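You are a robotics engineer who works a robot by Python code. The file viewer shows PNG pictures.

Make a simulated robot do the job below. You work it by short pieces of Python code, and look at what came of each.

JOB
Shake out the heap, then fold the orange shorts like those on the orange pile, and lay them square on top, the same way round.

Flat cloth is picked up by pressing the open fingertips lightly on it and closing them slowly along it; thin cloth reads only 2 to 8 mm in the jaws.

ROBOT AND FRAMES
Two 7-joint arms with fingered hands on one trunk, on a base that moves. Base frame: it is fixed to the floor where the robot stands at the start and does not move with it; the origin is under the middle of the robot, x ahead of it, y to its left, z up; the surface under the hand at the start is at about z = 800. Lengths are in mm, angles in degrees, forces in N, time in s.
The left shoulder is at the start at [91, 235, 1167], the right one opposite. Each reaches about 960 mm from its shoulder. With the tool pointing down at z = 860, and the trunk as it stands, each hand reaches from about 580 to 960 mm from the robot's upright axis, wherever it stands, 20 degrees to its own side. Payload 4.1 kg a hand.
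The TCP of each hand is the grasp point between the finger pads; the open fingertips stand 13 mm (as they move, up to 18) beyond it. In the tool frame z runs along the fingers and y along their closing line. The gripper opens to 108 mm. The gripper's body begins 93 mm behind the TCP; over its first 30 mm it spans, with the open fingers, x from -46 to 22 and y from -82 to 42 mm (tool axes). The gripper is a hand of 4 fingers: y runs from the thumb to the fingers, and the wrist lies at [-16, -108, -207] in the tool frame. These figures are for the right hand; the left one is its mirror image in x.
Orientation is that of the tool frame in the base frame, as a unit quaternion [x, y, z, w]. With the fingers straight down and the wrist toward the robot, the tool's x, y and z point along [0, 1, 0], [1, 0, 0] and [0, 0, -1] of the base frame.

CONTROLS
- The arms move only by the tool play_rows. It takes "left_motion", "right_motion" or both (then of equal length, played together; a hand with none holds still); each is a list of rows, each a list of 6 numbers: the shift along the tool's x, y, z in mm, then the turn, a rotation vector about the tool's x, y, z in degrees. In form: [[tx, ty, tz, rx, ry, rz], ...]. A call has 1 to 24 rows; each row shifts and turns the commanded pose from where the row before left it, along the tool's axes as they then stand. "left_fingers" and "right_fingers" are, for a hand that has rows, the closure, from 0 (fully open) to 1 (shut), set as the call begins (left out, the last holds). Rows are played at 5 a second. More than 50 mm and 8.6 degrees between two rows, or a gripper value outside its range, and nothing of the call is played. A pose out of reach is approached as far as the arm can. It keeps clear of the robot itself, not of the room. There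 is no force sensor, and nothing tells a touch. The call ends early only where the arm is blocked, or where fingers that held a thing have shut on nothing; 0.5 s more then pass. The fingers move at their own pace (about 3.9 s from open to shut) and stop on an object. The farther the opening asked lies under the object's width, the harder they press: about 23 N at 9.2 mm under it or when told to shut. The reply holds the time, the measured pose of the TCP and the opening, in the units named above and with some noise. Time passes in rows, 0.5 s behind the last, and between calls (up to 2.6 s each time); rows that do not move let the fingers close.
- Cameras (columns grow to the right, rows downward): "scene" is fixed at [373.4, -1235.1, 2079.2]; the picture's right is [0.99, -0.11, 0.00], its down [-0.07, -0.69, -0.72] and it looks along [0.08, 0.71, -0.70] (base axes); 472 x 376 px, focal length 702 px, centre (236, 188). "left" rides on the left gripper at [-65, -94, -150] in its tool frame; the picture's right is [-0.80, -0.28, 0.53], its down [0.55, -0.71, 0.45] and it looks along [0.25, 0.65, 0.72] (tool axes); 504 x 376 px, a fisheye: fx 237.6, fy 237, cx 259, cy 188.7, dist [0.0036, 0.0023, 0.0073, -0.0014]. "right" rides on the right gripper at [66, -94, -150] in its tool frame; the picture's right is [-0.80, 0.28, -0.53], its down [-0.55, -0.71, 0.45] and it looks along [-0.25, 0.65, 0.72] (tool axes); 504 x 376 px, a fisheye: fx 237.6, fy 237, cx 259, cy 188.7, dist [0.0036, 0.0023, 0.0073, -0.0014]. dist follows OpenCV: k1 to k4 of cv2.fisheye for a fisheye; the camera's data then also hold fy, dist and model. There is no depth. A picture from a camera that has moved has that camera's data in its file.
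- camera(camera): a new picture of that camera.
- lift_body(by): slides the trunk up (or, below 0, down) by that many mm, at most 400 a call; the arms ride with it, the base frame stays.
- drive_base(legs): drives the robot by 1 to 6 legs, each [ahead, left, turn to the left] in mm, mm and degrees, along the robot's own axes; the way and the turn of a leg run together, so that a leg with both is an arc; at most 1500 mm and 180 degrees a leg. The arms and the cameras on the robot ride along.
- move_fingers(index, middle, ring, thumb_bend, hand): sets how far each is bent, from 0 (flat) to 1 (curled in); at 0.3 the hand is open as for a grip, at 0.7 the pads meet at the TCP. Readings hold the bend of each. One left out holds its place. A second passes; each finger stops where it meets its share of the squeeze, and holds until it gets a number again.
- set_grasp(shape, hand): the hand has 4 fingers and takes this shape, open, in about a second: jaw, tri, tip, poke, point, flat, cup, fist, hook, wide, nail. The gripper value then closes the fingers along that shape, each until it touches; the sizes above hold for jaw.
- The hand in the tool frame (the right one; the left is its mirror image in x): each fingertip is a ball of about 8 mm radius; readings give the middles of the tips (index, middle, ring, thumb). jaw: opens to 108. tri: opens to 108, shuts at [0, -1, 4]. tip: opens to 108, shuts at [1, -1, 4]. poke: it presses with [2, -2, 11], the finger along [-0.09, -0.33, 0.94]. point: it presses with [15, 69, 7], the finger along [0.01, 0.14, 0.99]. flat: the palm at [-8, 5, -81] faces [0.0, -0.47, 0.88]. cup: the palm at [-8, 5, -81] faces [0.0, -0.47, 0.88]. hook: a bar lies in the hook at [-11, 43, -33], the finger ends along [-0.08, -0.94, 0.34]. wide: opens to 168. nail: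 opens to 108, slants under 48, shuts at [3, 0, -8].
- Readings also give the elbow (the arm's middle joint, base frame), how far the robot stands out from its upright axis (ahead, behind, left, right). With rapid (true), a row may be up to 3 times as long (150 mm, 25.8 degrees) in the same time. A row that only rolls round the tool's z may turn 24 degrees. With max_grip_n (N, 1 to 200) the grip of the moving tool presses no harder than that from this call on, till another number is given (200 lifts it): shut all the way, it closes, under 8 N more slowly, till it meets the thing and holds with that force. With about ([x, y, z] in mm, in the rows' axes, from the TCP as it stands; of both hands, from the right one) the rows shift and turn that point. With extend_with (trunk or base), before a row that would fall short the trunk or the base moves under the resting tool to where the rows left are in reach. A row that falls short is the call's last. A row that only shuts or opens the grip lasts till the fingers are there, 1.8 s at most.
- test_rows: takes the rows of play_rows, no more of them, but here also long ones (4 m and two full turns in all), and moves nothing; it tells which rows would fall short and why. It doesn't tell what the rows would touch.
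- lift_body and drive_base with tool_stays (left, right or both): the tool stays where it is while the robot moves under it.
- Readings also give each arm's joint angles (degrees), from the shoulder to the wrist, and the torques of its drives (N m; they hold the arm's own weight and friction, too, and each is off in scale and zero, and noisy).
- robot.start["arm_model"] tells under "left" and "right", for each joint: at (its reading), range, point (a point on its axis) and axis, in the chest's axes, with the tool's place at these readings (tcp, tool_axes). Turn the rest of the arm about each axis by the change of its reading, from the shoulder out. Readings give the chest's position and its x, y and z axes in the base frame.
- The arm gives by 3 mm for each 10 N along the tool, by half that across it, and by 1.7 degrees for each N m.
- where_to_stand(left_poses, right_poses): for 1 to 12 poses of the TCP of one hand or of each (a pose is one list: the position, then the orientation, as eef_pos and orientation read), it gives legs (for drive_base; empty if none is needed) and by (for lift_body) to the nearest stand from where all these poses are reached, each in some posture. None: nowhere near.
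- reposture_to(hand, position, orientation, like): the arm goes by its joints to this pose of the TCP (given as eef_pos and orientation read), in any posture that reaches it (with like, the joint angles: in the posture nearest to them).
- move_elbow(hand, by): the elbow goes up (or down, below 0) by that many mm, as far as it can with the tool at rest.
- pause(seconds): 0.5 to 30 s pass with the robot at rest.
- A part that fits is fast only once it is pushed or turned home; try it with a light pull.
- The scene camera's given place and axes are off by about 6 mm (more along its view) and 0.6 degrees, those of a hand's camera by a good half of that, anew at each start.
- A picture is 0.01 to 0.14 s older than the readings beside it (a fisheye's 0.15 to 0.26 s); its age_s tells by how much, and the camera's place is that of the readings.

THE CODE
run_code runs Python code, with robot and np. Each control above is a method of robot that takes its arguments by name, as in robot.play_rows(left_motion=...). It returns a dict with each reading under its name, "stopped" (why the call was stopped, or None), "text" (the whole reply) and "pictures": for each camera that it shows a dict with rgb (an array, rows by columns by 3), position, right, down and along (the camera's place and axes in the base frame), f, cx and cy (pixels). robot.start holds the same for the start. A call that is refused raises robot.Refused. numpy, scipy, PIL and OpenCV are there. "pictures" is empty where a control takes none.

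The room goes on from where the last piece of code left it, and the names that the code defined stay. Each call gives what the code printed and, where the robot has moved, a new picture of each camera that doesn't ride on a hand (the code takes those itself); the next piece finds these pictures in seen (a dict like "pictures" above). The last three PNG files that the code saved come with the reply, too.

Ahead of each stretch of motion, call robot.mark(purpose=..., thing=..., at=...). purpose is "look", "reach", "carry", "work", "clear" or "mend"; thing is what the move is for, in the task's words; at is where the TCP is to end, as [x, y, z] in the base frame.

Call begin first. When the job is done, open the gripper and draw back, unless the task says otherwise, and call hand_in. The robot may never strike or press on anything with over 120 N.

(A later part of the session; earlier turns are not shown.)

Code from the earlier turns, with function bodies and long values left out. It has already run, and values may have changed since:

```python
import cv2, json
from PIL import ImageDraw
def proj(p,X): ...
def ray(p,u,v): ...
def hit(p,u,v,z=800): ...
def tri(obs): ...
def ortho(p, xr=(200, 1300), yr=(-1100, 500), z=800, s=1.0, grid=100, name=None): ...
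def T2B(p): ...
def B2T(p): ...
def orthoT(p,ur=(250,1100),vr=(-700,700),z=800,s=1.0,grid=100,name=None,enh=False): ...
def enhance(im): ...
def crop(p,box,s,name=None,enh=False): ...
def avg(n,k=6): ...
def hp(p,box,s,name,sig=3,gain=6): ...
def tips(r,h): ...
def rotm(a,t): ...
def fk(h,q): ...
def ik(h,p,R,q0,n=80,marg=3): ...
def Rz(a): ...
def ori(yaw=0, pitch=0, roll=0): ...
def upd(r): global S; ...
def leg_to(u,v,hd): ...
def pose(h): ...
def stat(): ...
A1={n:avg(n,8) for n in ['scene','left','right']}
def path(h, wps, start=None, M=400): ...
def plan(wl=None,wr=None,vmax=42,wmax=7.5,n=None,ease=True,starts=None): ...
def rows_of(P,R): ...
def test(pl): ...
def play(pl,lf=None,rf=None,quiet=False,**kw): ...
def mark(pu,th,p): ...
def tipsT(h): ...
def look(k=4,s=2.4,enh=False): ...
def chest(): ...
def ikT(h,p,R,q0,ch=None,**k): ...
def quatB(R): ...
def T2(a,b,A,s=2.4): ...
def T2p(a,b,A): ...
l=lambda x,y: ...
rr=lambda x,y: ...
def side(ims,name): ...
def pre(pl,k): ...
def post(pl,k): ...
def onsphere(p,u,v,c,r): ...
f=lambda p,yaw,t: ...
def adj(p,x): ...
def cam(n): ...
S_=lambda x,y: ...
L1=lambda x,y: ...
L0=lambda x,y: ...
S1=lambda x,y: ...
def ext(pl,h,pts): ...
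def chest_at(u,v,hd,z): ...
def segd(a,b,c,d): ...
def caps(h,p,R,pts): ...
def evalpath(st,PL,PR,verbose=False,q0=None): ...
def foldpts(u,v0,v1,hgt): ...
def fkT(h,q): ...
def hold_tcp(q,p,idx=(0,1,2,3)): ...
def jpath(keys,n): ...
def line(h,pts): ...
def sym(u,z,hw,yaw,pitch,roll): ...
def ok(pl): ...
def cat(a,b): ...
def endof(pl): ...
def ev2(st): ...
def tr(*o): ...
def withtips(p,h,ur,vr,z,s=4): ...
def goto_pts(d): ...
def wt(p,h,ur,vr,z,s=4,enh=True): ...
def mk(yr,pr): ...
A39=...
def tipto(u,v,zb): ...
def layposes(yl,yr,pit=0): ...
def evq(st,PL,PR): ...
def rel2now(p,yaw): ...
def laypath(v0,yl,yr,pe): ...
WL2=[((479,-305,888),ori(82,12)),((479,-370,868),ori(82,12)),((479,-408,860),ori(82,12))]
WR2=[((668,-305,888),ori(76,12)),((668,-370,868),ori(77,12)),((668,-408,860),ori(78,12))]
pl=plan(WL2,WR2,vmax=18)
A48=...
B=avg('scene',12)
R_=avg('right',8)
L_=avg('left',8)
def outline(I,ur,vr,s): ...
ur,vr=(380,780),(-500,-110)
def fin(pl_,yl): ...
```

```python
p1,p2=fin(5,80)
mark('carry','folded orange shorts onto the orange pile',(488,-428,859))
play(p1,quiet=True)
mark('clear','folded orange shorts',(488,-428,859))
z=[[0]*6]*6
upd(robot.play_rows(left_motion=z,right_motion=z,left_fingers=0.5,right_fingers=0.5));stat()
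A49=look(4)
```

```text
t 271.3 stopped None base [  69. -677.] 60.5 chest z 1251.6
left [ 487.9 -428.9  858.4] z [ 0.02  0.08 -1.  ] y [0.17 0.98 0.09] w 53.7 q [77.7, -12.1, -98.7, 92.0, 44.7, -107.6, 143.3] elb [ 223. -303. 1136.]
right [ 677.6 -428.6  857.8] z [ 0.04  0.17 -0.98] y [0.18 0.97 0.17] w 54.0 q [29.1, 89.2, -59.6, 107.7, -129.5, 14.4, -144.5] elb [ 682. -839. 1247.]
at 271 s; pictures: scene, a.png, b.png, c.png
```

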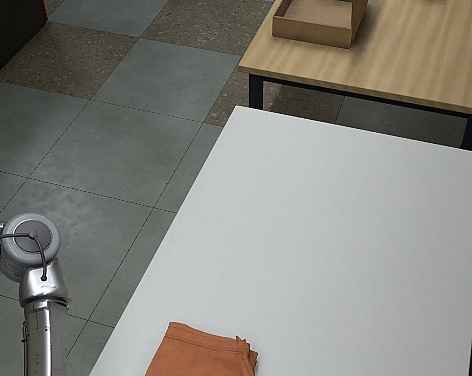

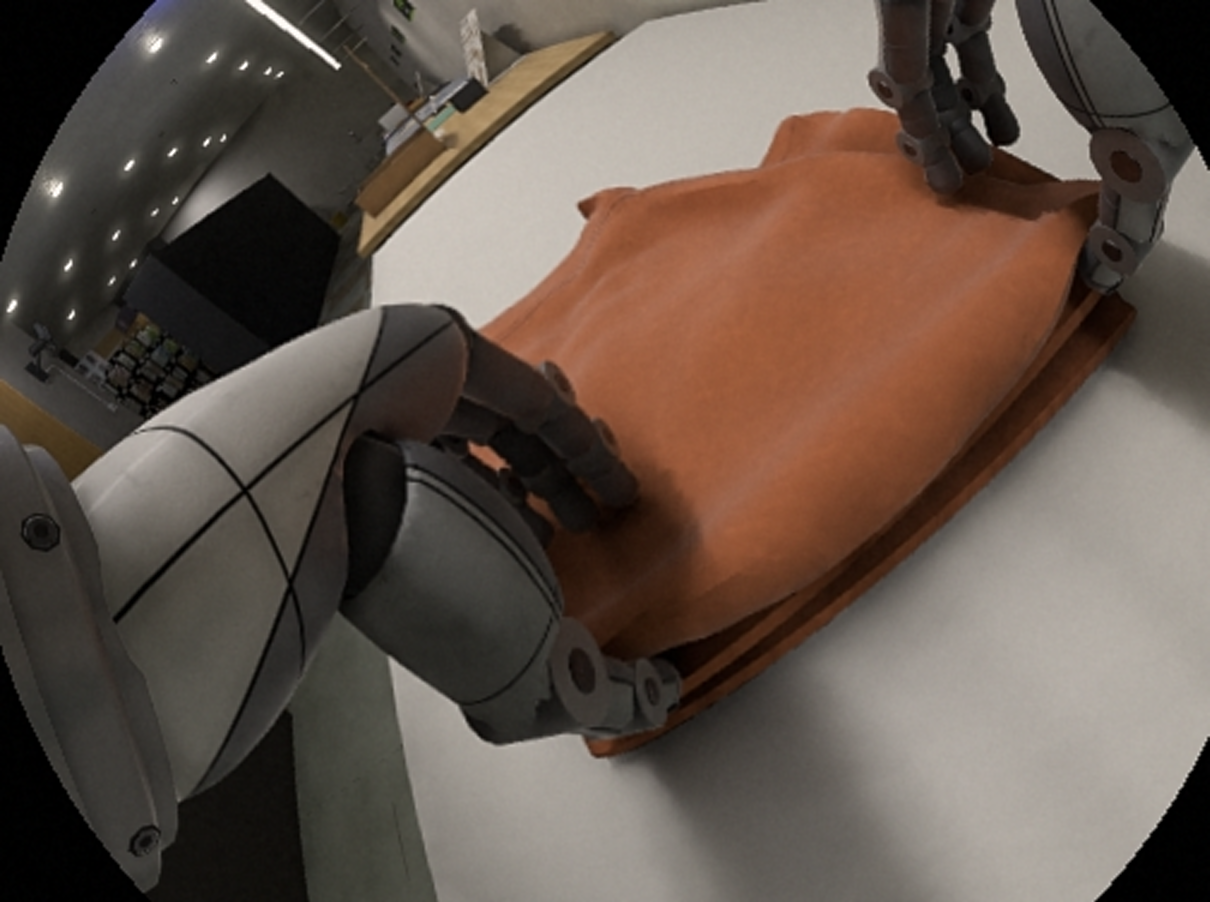

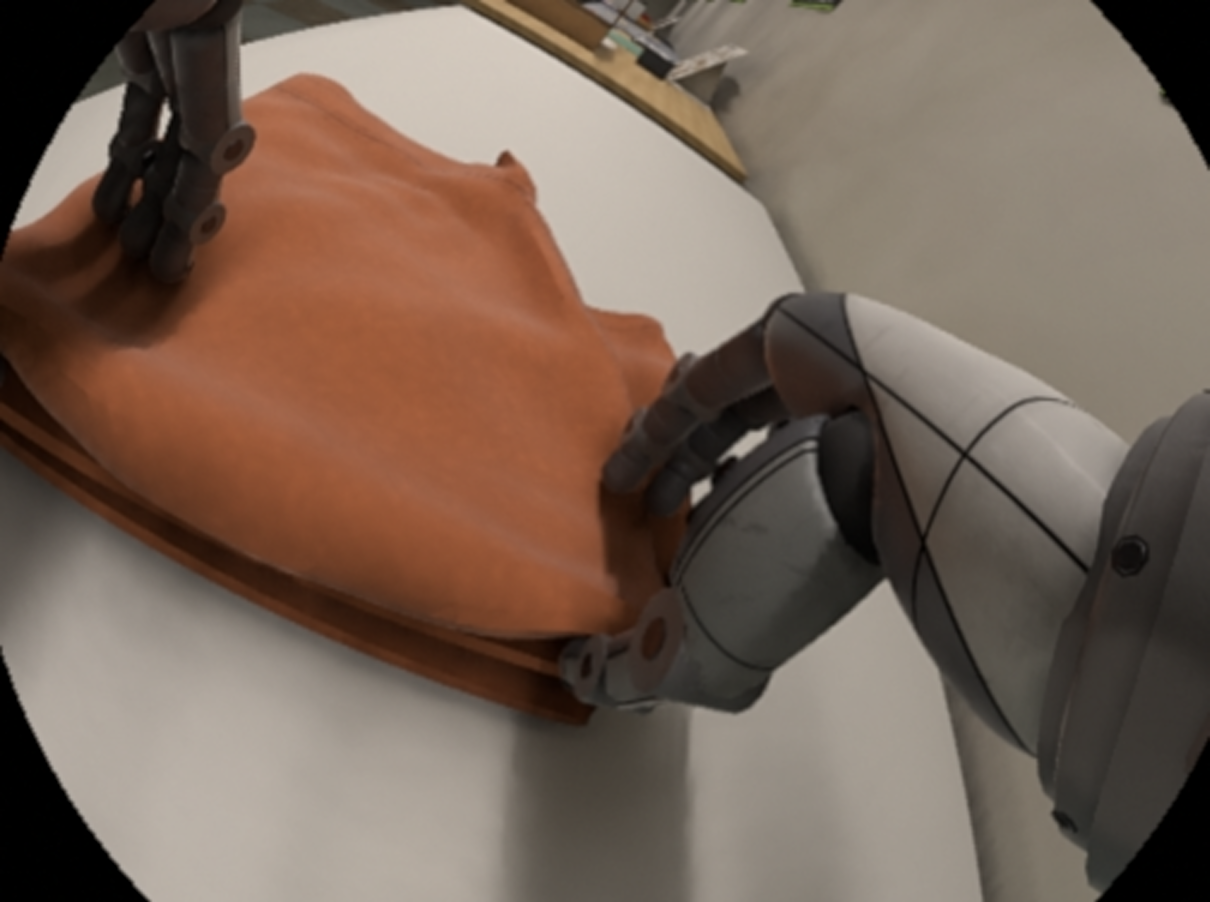

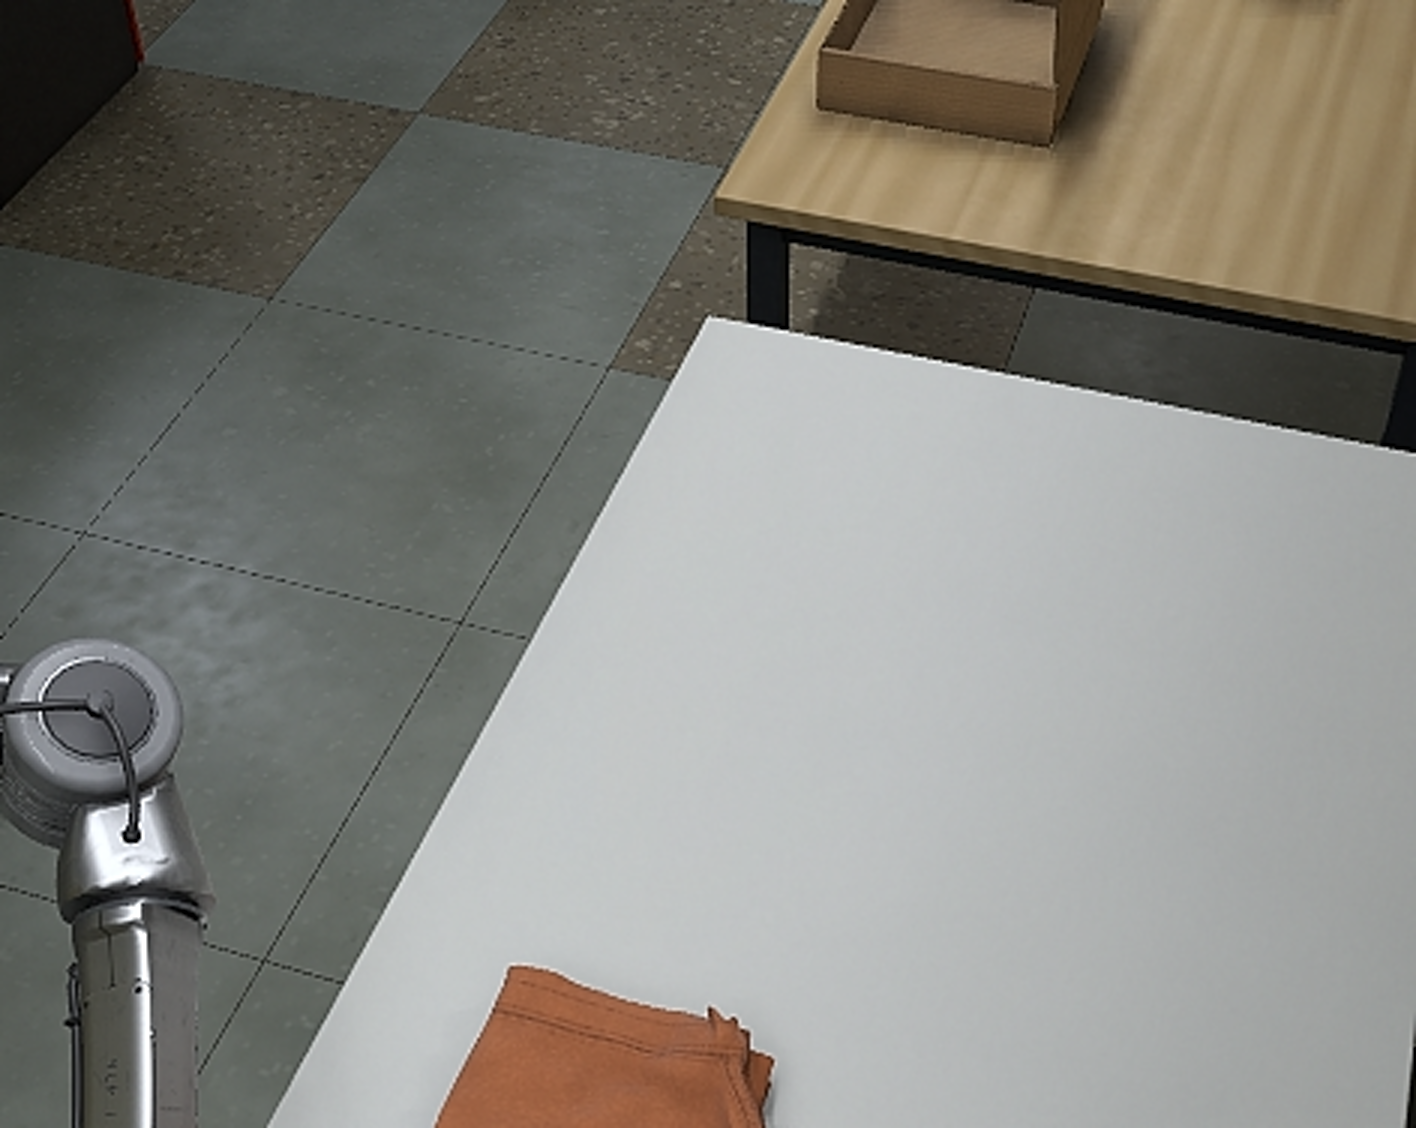

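```python
mark('clear','folded orange shorts',(478,-420,990))
pl=plan([((486,-440,868),ori(79,2)),((485,-444,900),ori(77,-3)),((470,-425,985),ori(70,-10))],[((675,-440,868),ori(79,8)),((676,-444,900),ori(77,2)),((690,-425,985),ori(68,-10))],vmax=30)
if ok(pl):
    play(pl)
    A50=look(5)
```

```text
t 273.6 stopped None base [  69. -677.] 60.5 chest z 1254.1
left [ 469.3 -424.3  984.4] z [-0.06 -0.16 -0.99] y [ 0.34  0.93 -0.17] w 53.7 q [98.9, 3.1, -89.6, 109.8, 68.6, -91.5, 138.3] elb [ 206. -238. 1296.]
right [ 690.2 -424.1  984.8] z [-0.07 -0.16 -0.98] y [ 0.37  0.91 -0.18] w 53.2 q [52.1, 93.7, -64.0, 106.8, -96.7, 48.5, -156.3] elb [ 686. -813. 1312.]
at 274 s; pictures: scene, a.png, b.png, c.png
```

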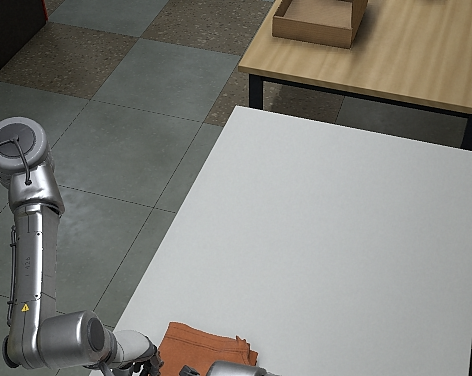

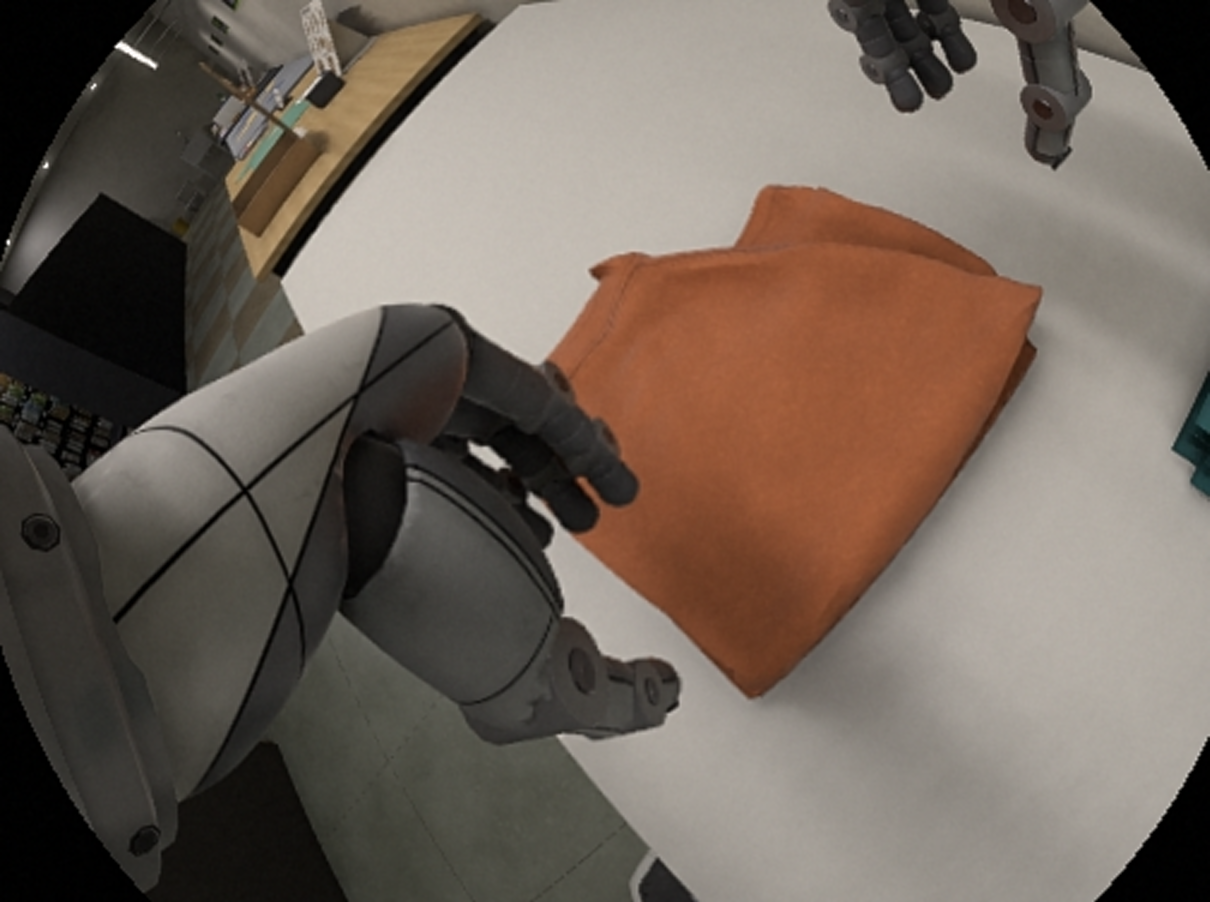

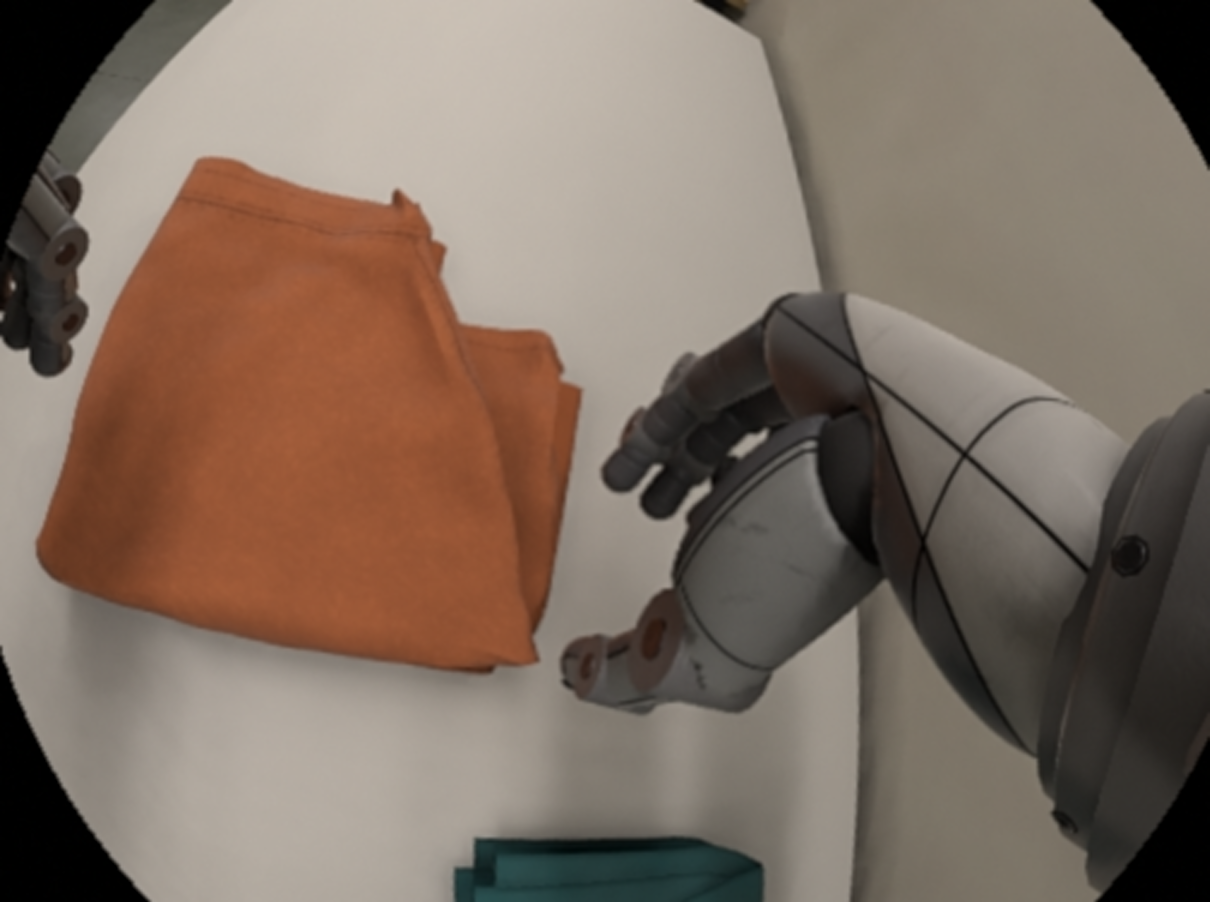

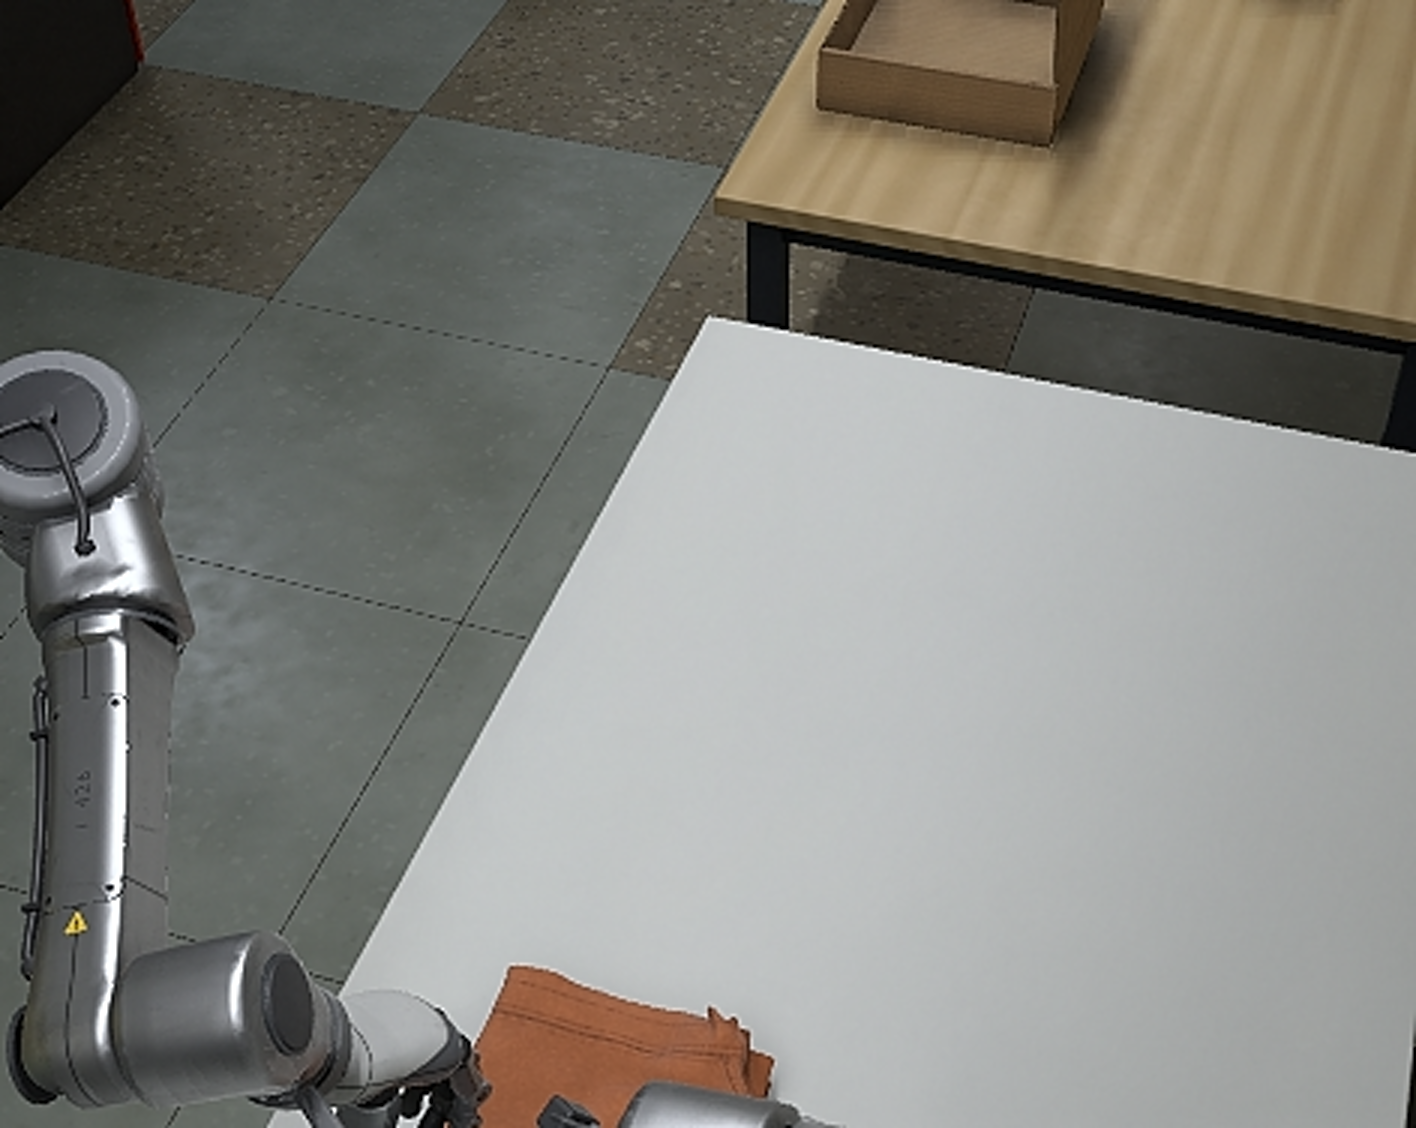

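```python
R_=avg('right',8);L_=avg('left',8)
ur,vr=(380,780),(-510,-140)
side([outline(orthoT(p,ur,vr,852,1.8,grid=50),ur,vr,1.8) for p in(L_,R_)],'a.png')
crop(R_,(0,50,260,300),4.5,'b.png',True)
print('waist near',tr((A50['scene'],509,968,3),(A50['right'],198,159,2.4)))
print('waist far tip',tr((A50['scene'],710,1007,3),(A50['right'],398,190,2.4),(A50['left'],590,270,2.4)))
print('waist far 2',tr((A50['scene'],749,1030,3),(A50['right'],431,232,2.4),(A50['left'],640,254,2.4)))
print('hem outer',T2((768,186),(545,333),A50))
print('nose far',T2((1041,289),(538,661),A50),'nose near',T2((755,695),(42,562),A50))
print('pile waist far corner now',B2T(hit(A50['scene'],773/3-.33,1056/3-.33,830)).round())
# height map by plane sweep
zs=np.arange(830,885,2.);g=lambda p,z:cv2.GaussianBlur(np.array(orthoT(p,(430,720),(-465,-185),z,1,grid=0)).astype(np.float32)[...,0],(0,0),1.5)
def hp_(x):return x-cv2.GaussianBlur(x,(0,0),9)
C=[]
for z in zs:
    a,b=hp_(g(L_,z)),hp_(g(R_,z));f=lambda x:cv2.GaussianBlur(x,(0,0),18)
    C.append(f(a*b)/np.sqrt(f(a*a)*f(b*b)+1e-6))
C=np.array(C);H=zs[C.argmax(0)];Q=C.max(0)
print(np.where(Q>.45,H,0)[20::35,20::35].astype(int))
```

```text
waist near (array([ 436.2, -201.5,  867.6]), array([0.8, 0.8]))
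waist far tip (array([ 576.7, -191.1,  872.8]), array([2.2, 1.2, 1.2]))
waist far 2 (array([ 607.6, -197.1,  854.4]), array([5.7, 2.9, 4.3]))
hem outer (array([ 688., -274.,  879.]), array([2.5, 2.5]))
nose far (array([ 711., -458.,  860.]), array([3.1, 3.1])) nose near (array([ 432., -458.,  835.]), array([3., 3.]))
pile waist far corner now [ 622. -190.  830.]
[[856 864 864   0 864 864 862 830]
 [858 864 864 868 872 870 868 830]
 [868 864 866 868 870 862 856 830]
 [870 864 866 868 862 860 856 856]
 [864 852 856 856 858 858 848 846]
 [852   0   0   0   0 852 850 832]
 [  0   0   0   0   0 850 850 830]
 [  0   0   0   0   0 850 848   0]]
at 274 s; pictures: a.png, b.png
```

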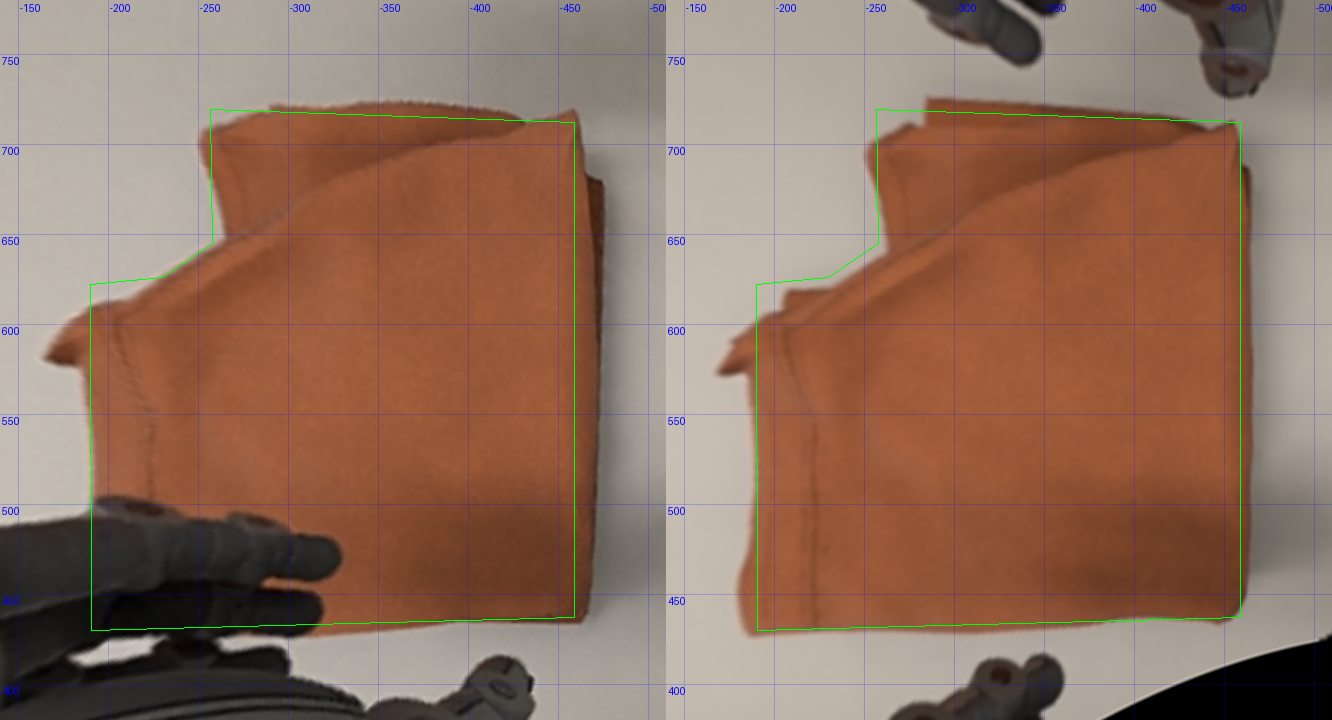

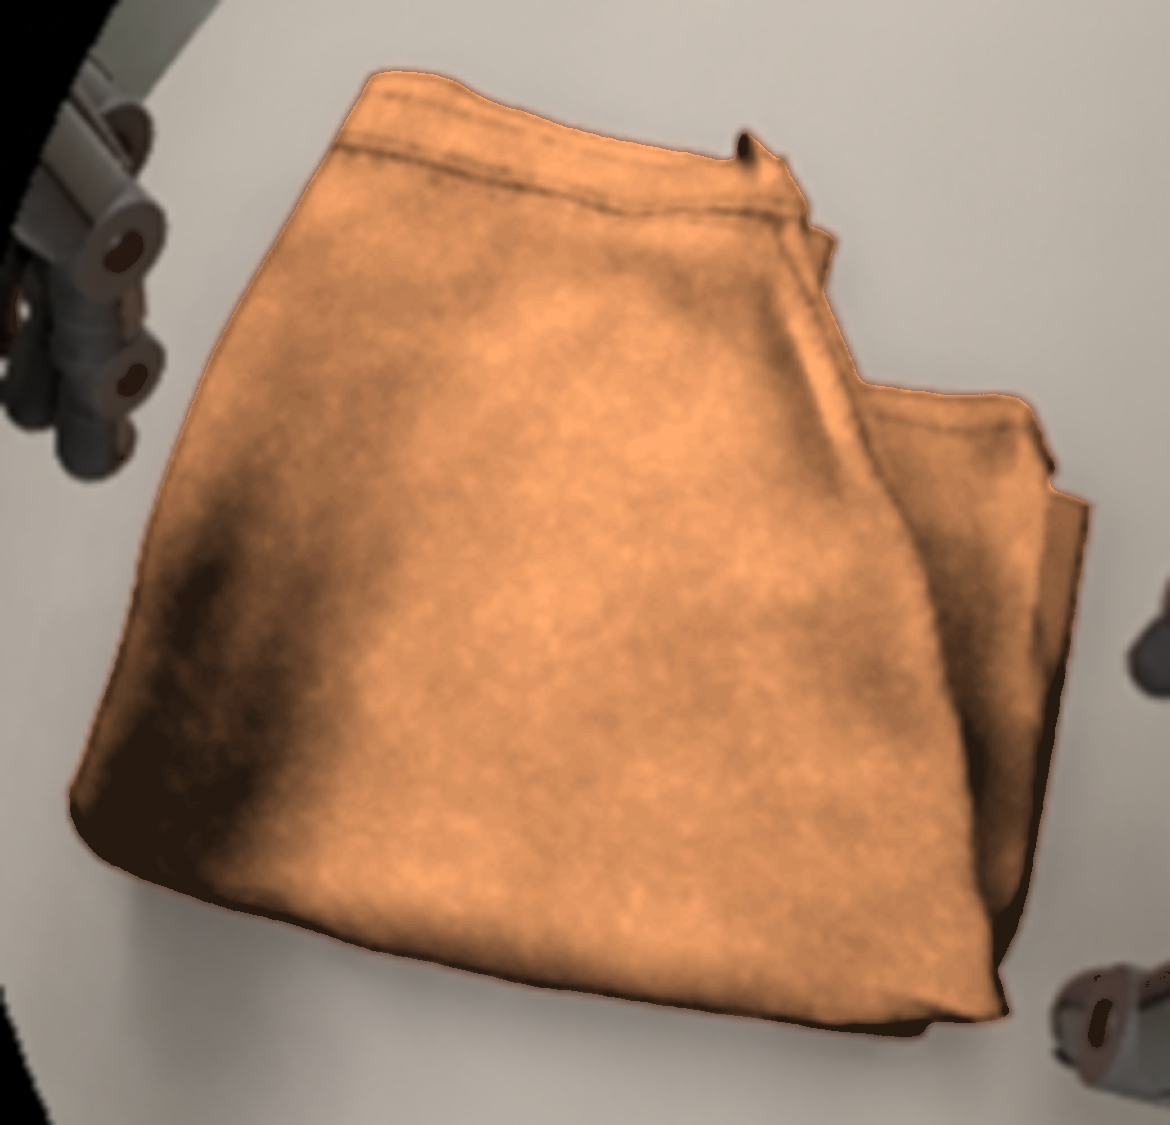

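```python
print('pile waist corner (z 830 known)',tr((A50['scene'],773,1056,3),(A50['right'],447,247,2.4)))
print('lower nose corner',T2((1036,350),(492,671),A50))
print('lower hem corner, right cam at z 810/823',[B2T(hit(R_,582/2.4-.3,388/2.4-.3,z)).round() for z in(810,823)],'at start',[B2T(hit(A1['right'],523/2.4-.3,369/2.4-.3,z)).round() for z in(810,823)])
print('teal corner now',B2T(hit(R_,476/2.4,839/2.4,845)).round())
side([orthoT(p,(560,950),(-800,-480),845,1.4,grid=50) for p in(R_,A39['right'],A1['right'])],'a.png')
```

```text
pile waist corner (z 830 known) (array([ 621.3, -189. ,  829.8]), array([0.9, 0.9]))
lower nose corner (array([ 699., -466.,  815.]), array([3.7, 3.7]))
lower hem corner, right cam at z 810/823 [array([ 743., -259.,  810.]), array([ 738., -267.,  823.])] at start [array([ 754., -267.,  810.]), array([ 742., -267.,  823.])]
teal corner now [ 686. -558.  845.]
at 274 s; pictures: a.png
```

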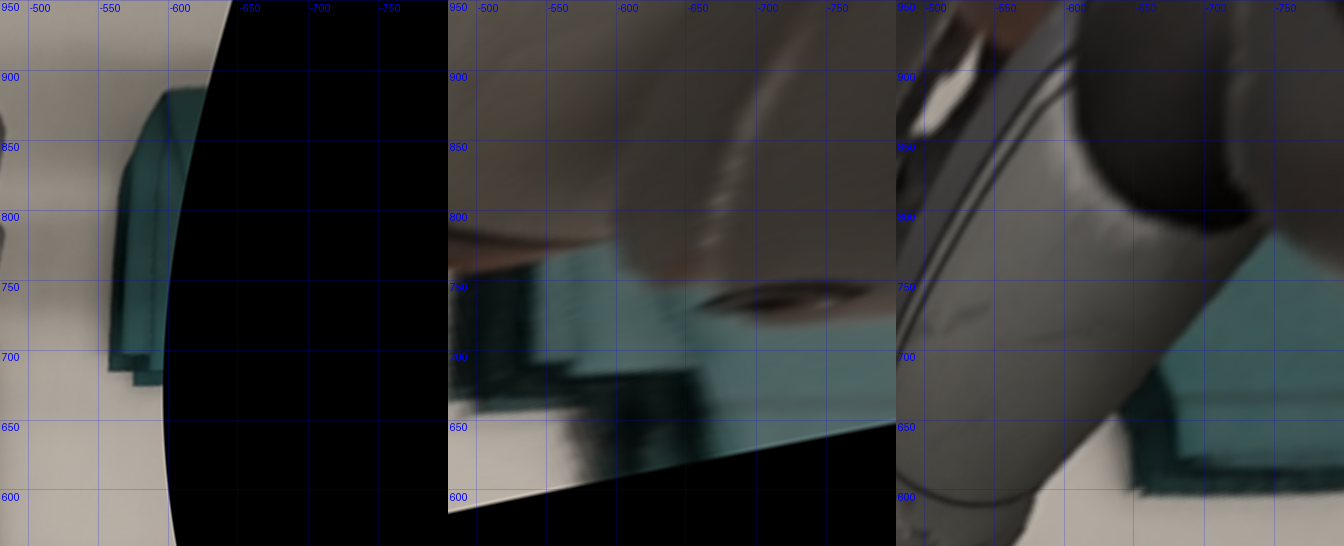

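```python
pl=plan([((440,-410,1050),ori(62,-12))],[((700,-445,1050),ori(62,-12))],vmax=14)
if ok(pl):
    mark('clear','folded orange shorts',(440,-410,1050))
    play(pl,lf=0,rf=0)
    A51=look(4)
```

```text
t 275.5 stopped None base [  69. -677.] 60.5 chest z 1254.1
left [ 440.1 -409.7 1049.8] z [-0.1  -0.19 -0.98] y [ 0.46  0.86 -0.21] w 105.3 q [101.3, 12.2, -82.9, 118.3, 73.1, -91.1, 129.0] elb [ 169. -203. 1335.]
right [ 700.3 -444.7 1050. ] z [-0.1  -0.18 -0.98] y [ 0.46  0.86 -0.21] w 104.5 q [55.6, 99.3, -60.7, 107.8, -90.8, 56.5, -154.4] elb [ 674. -836. 1343.]
at 275 s; pictures: scene, a.png, b.png, c.png
```

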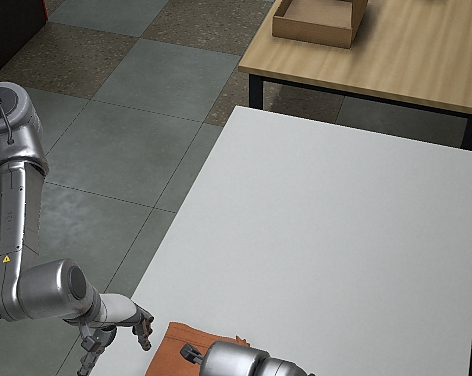

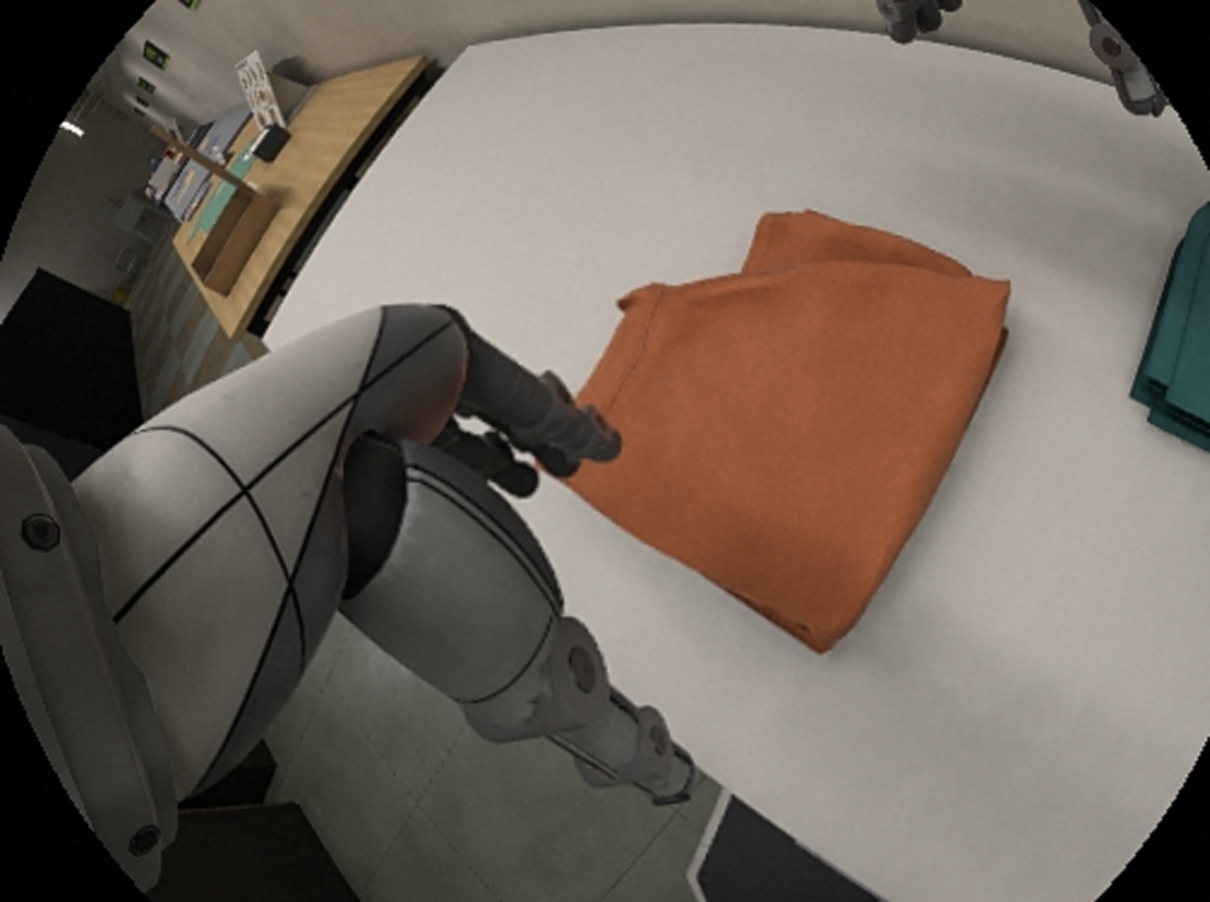

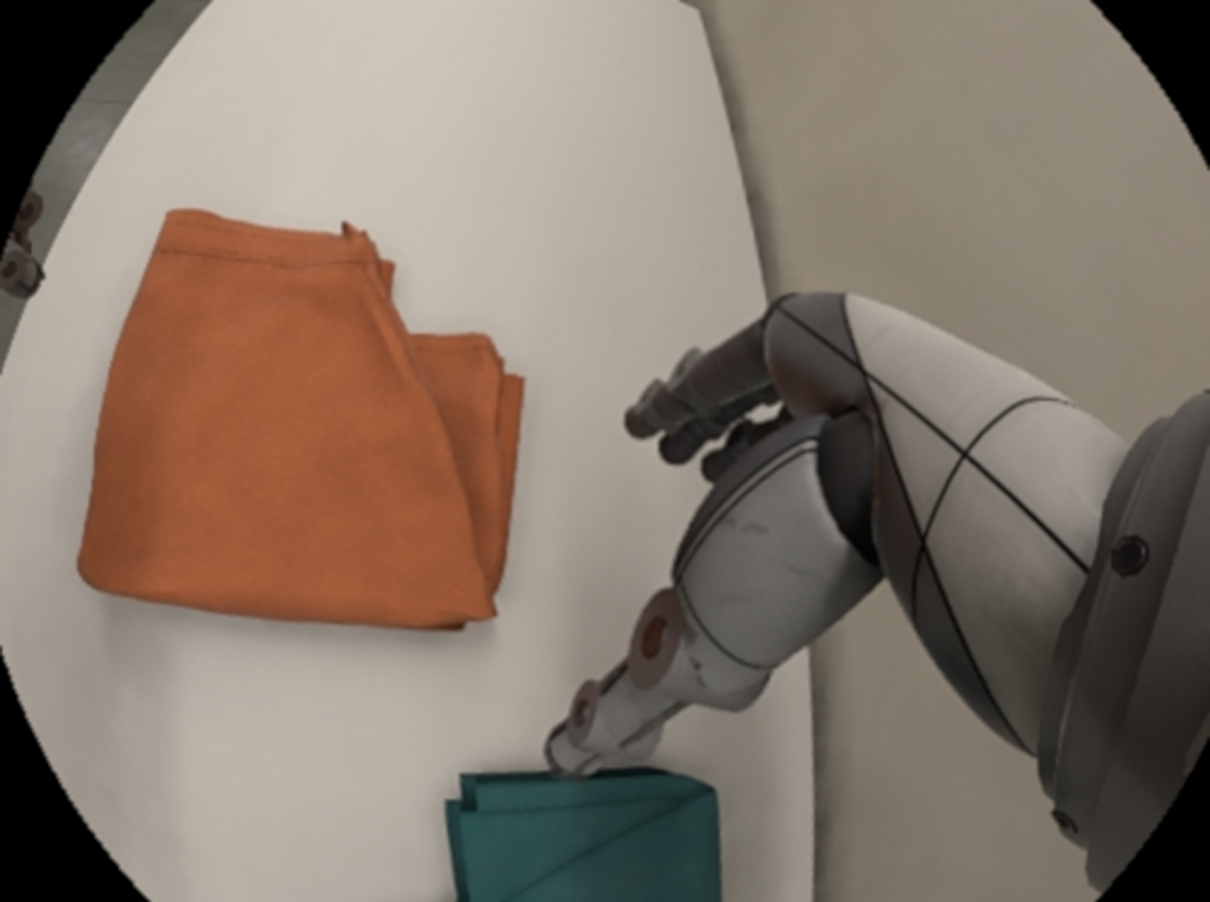

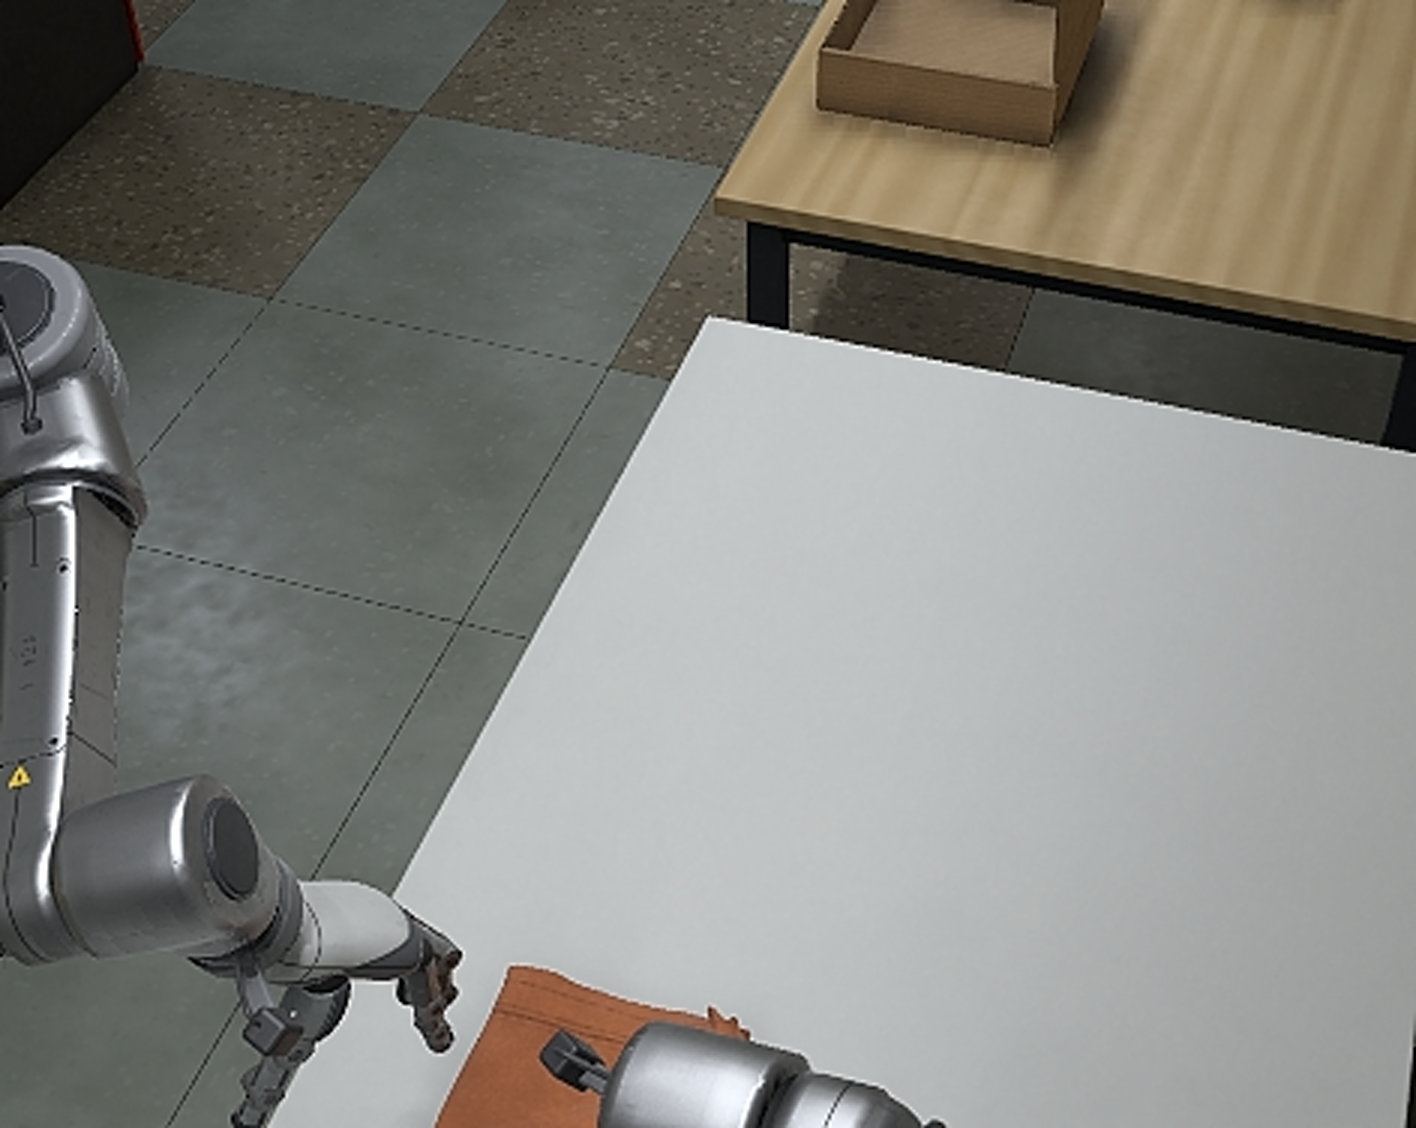

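Request:
hand_in()

```text
Handed in.
```

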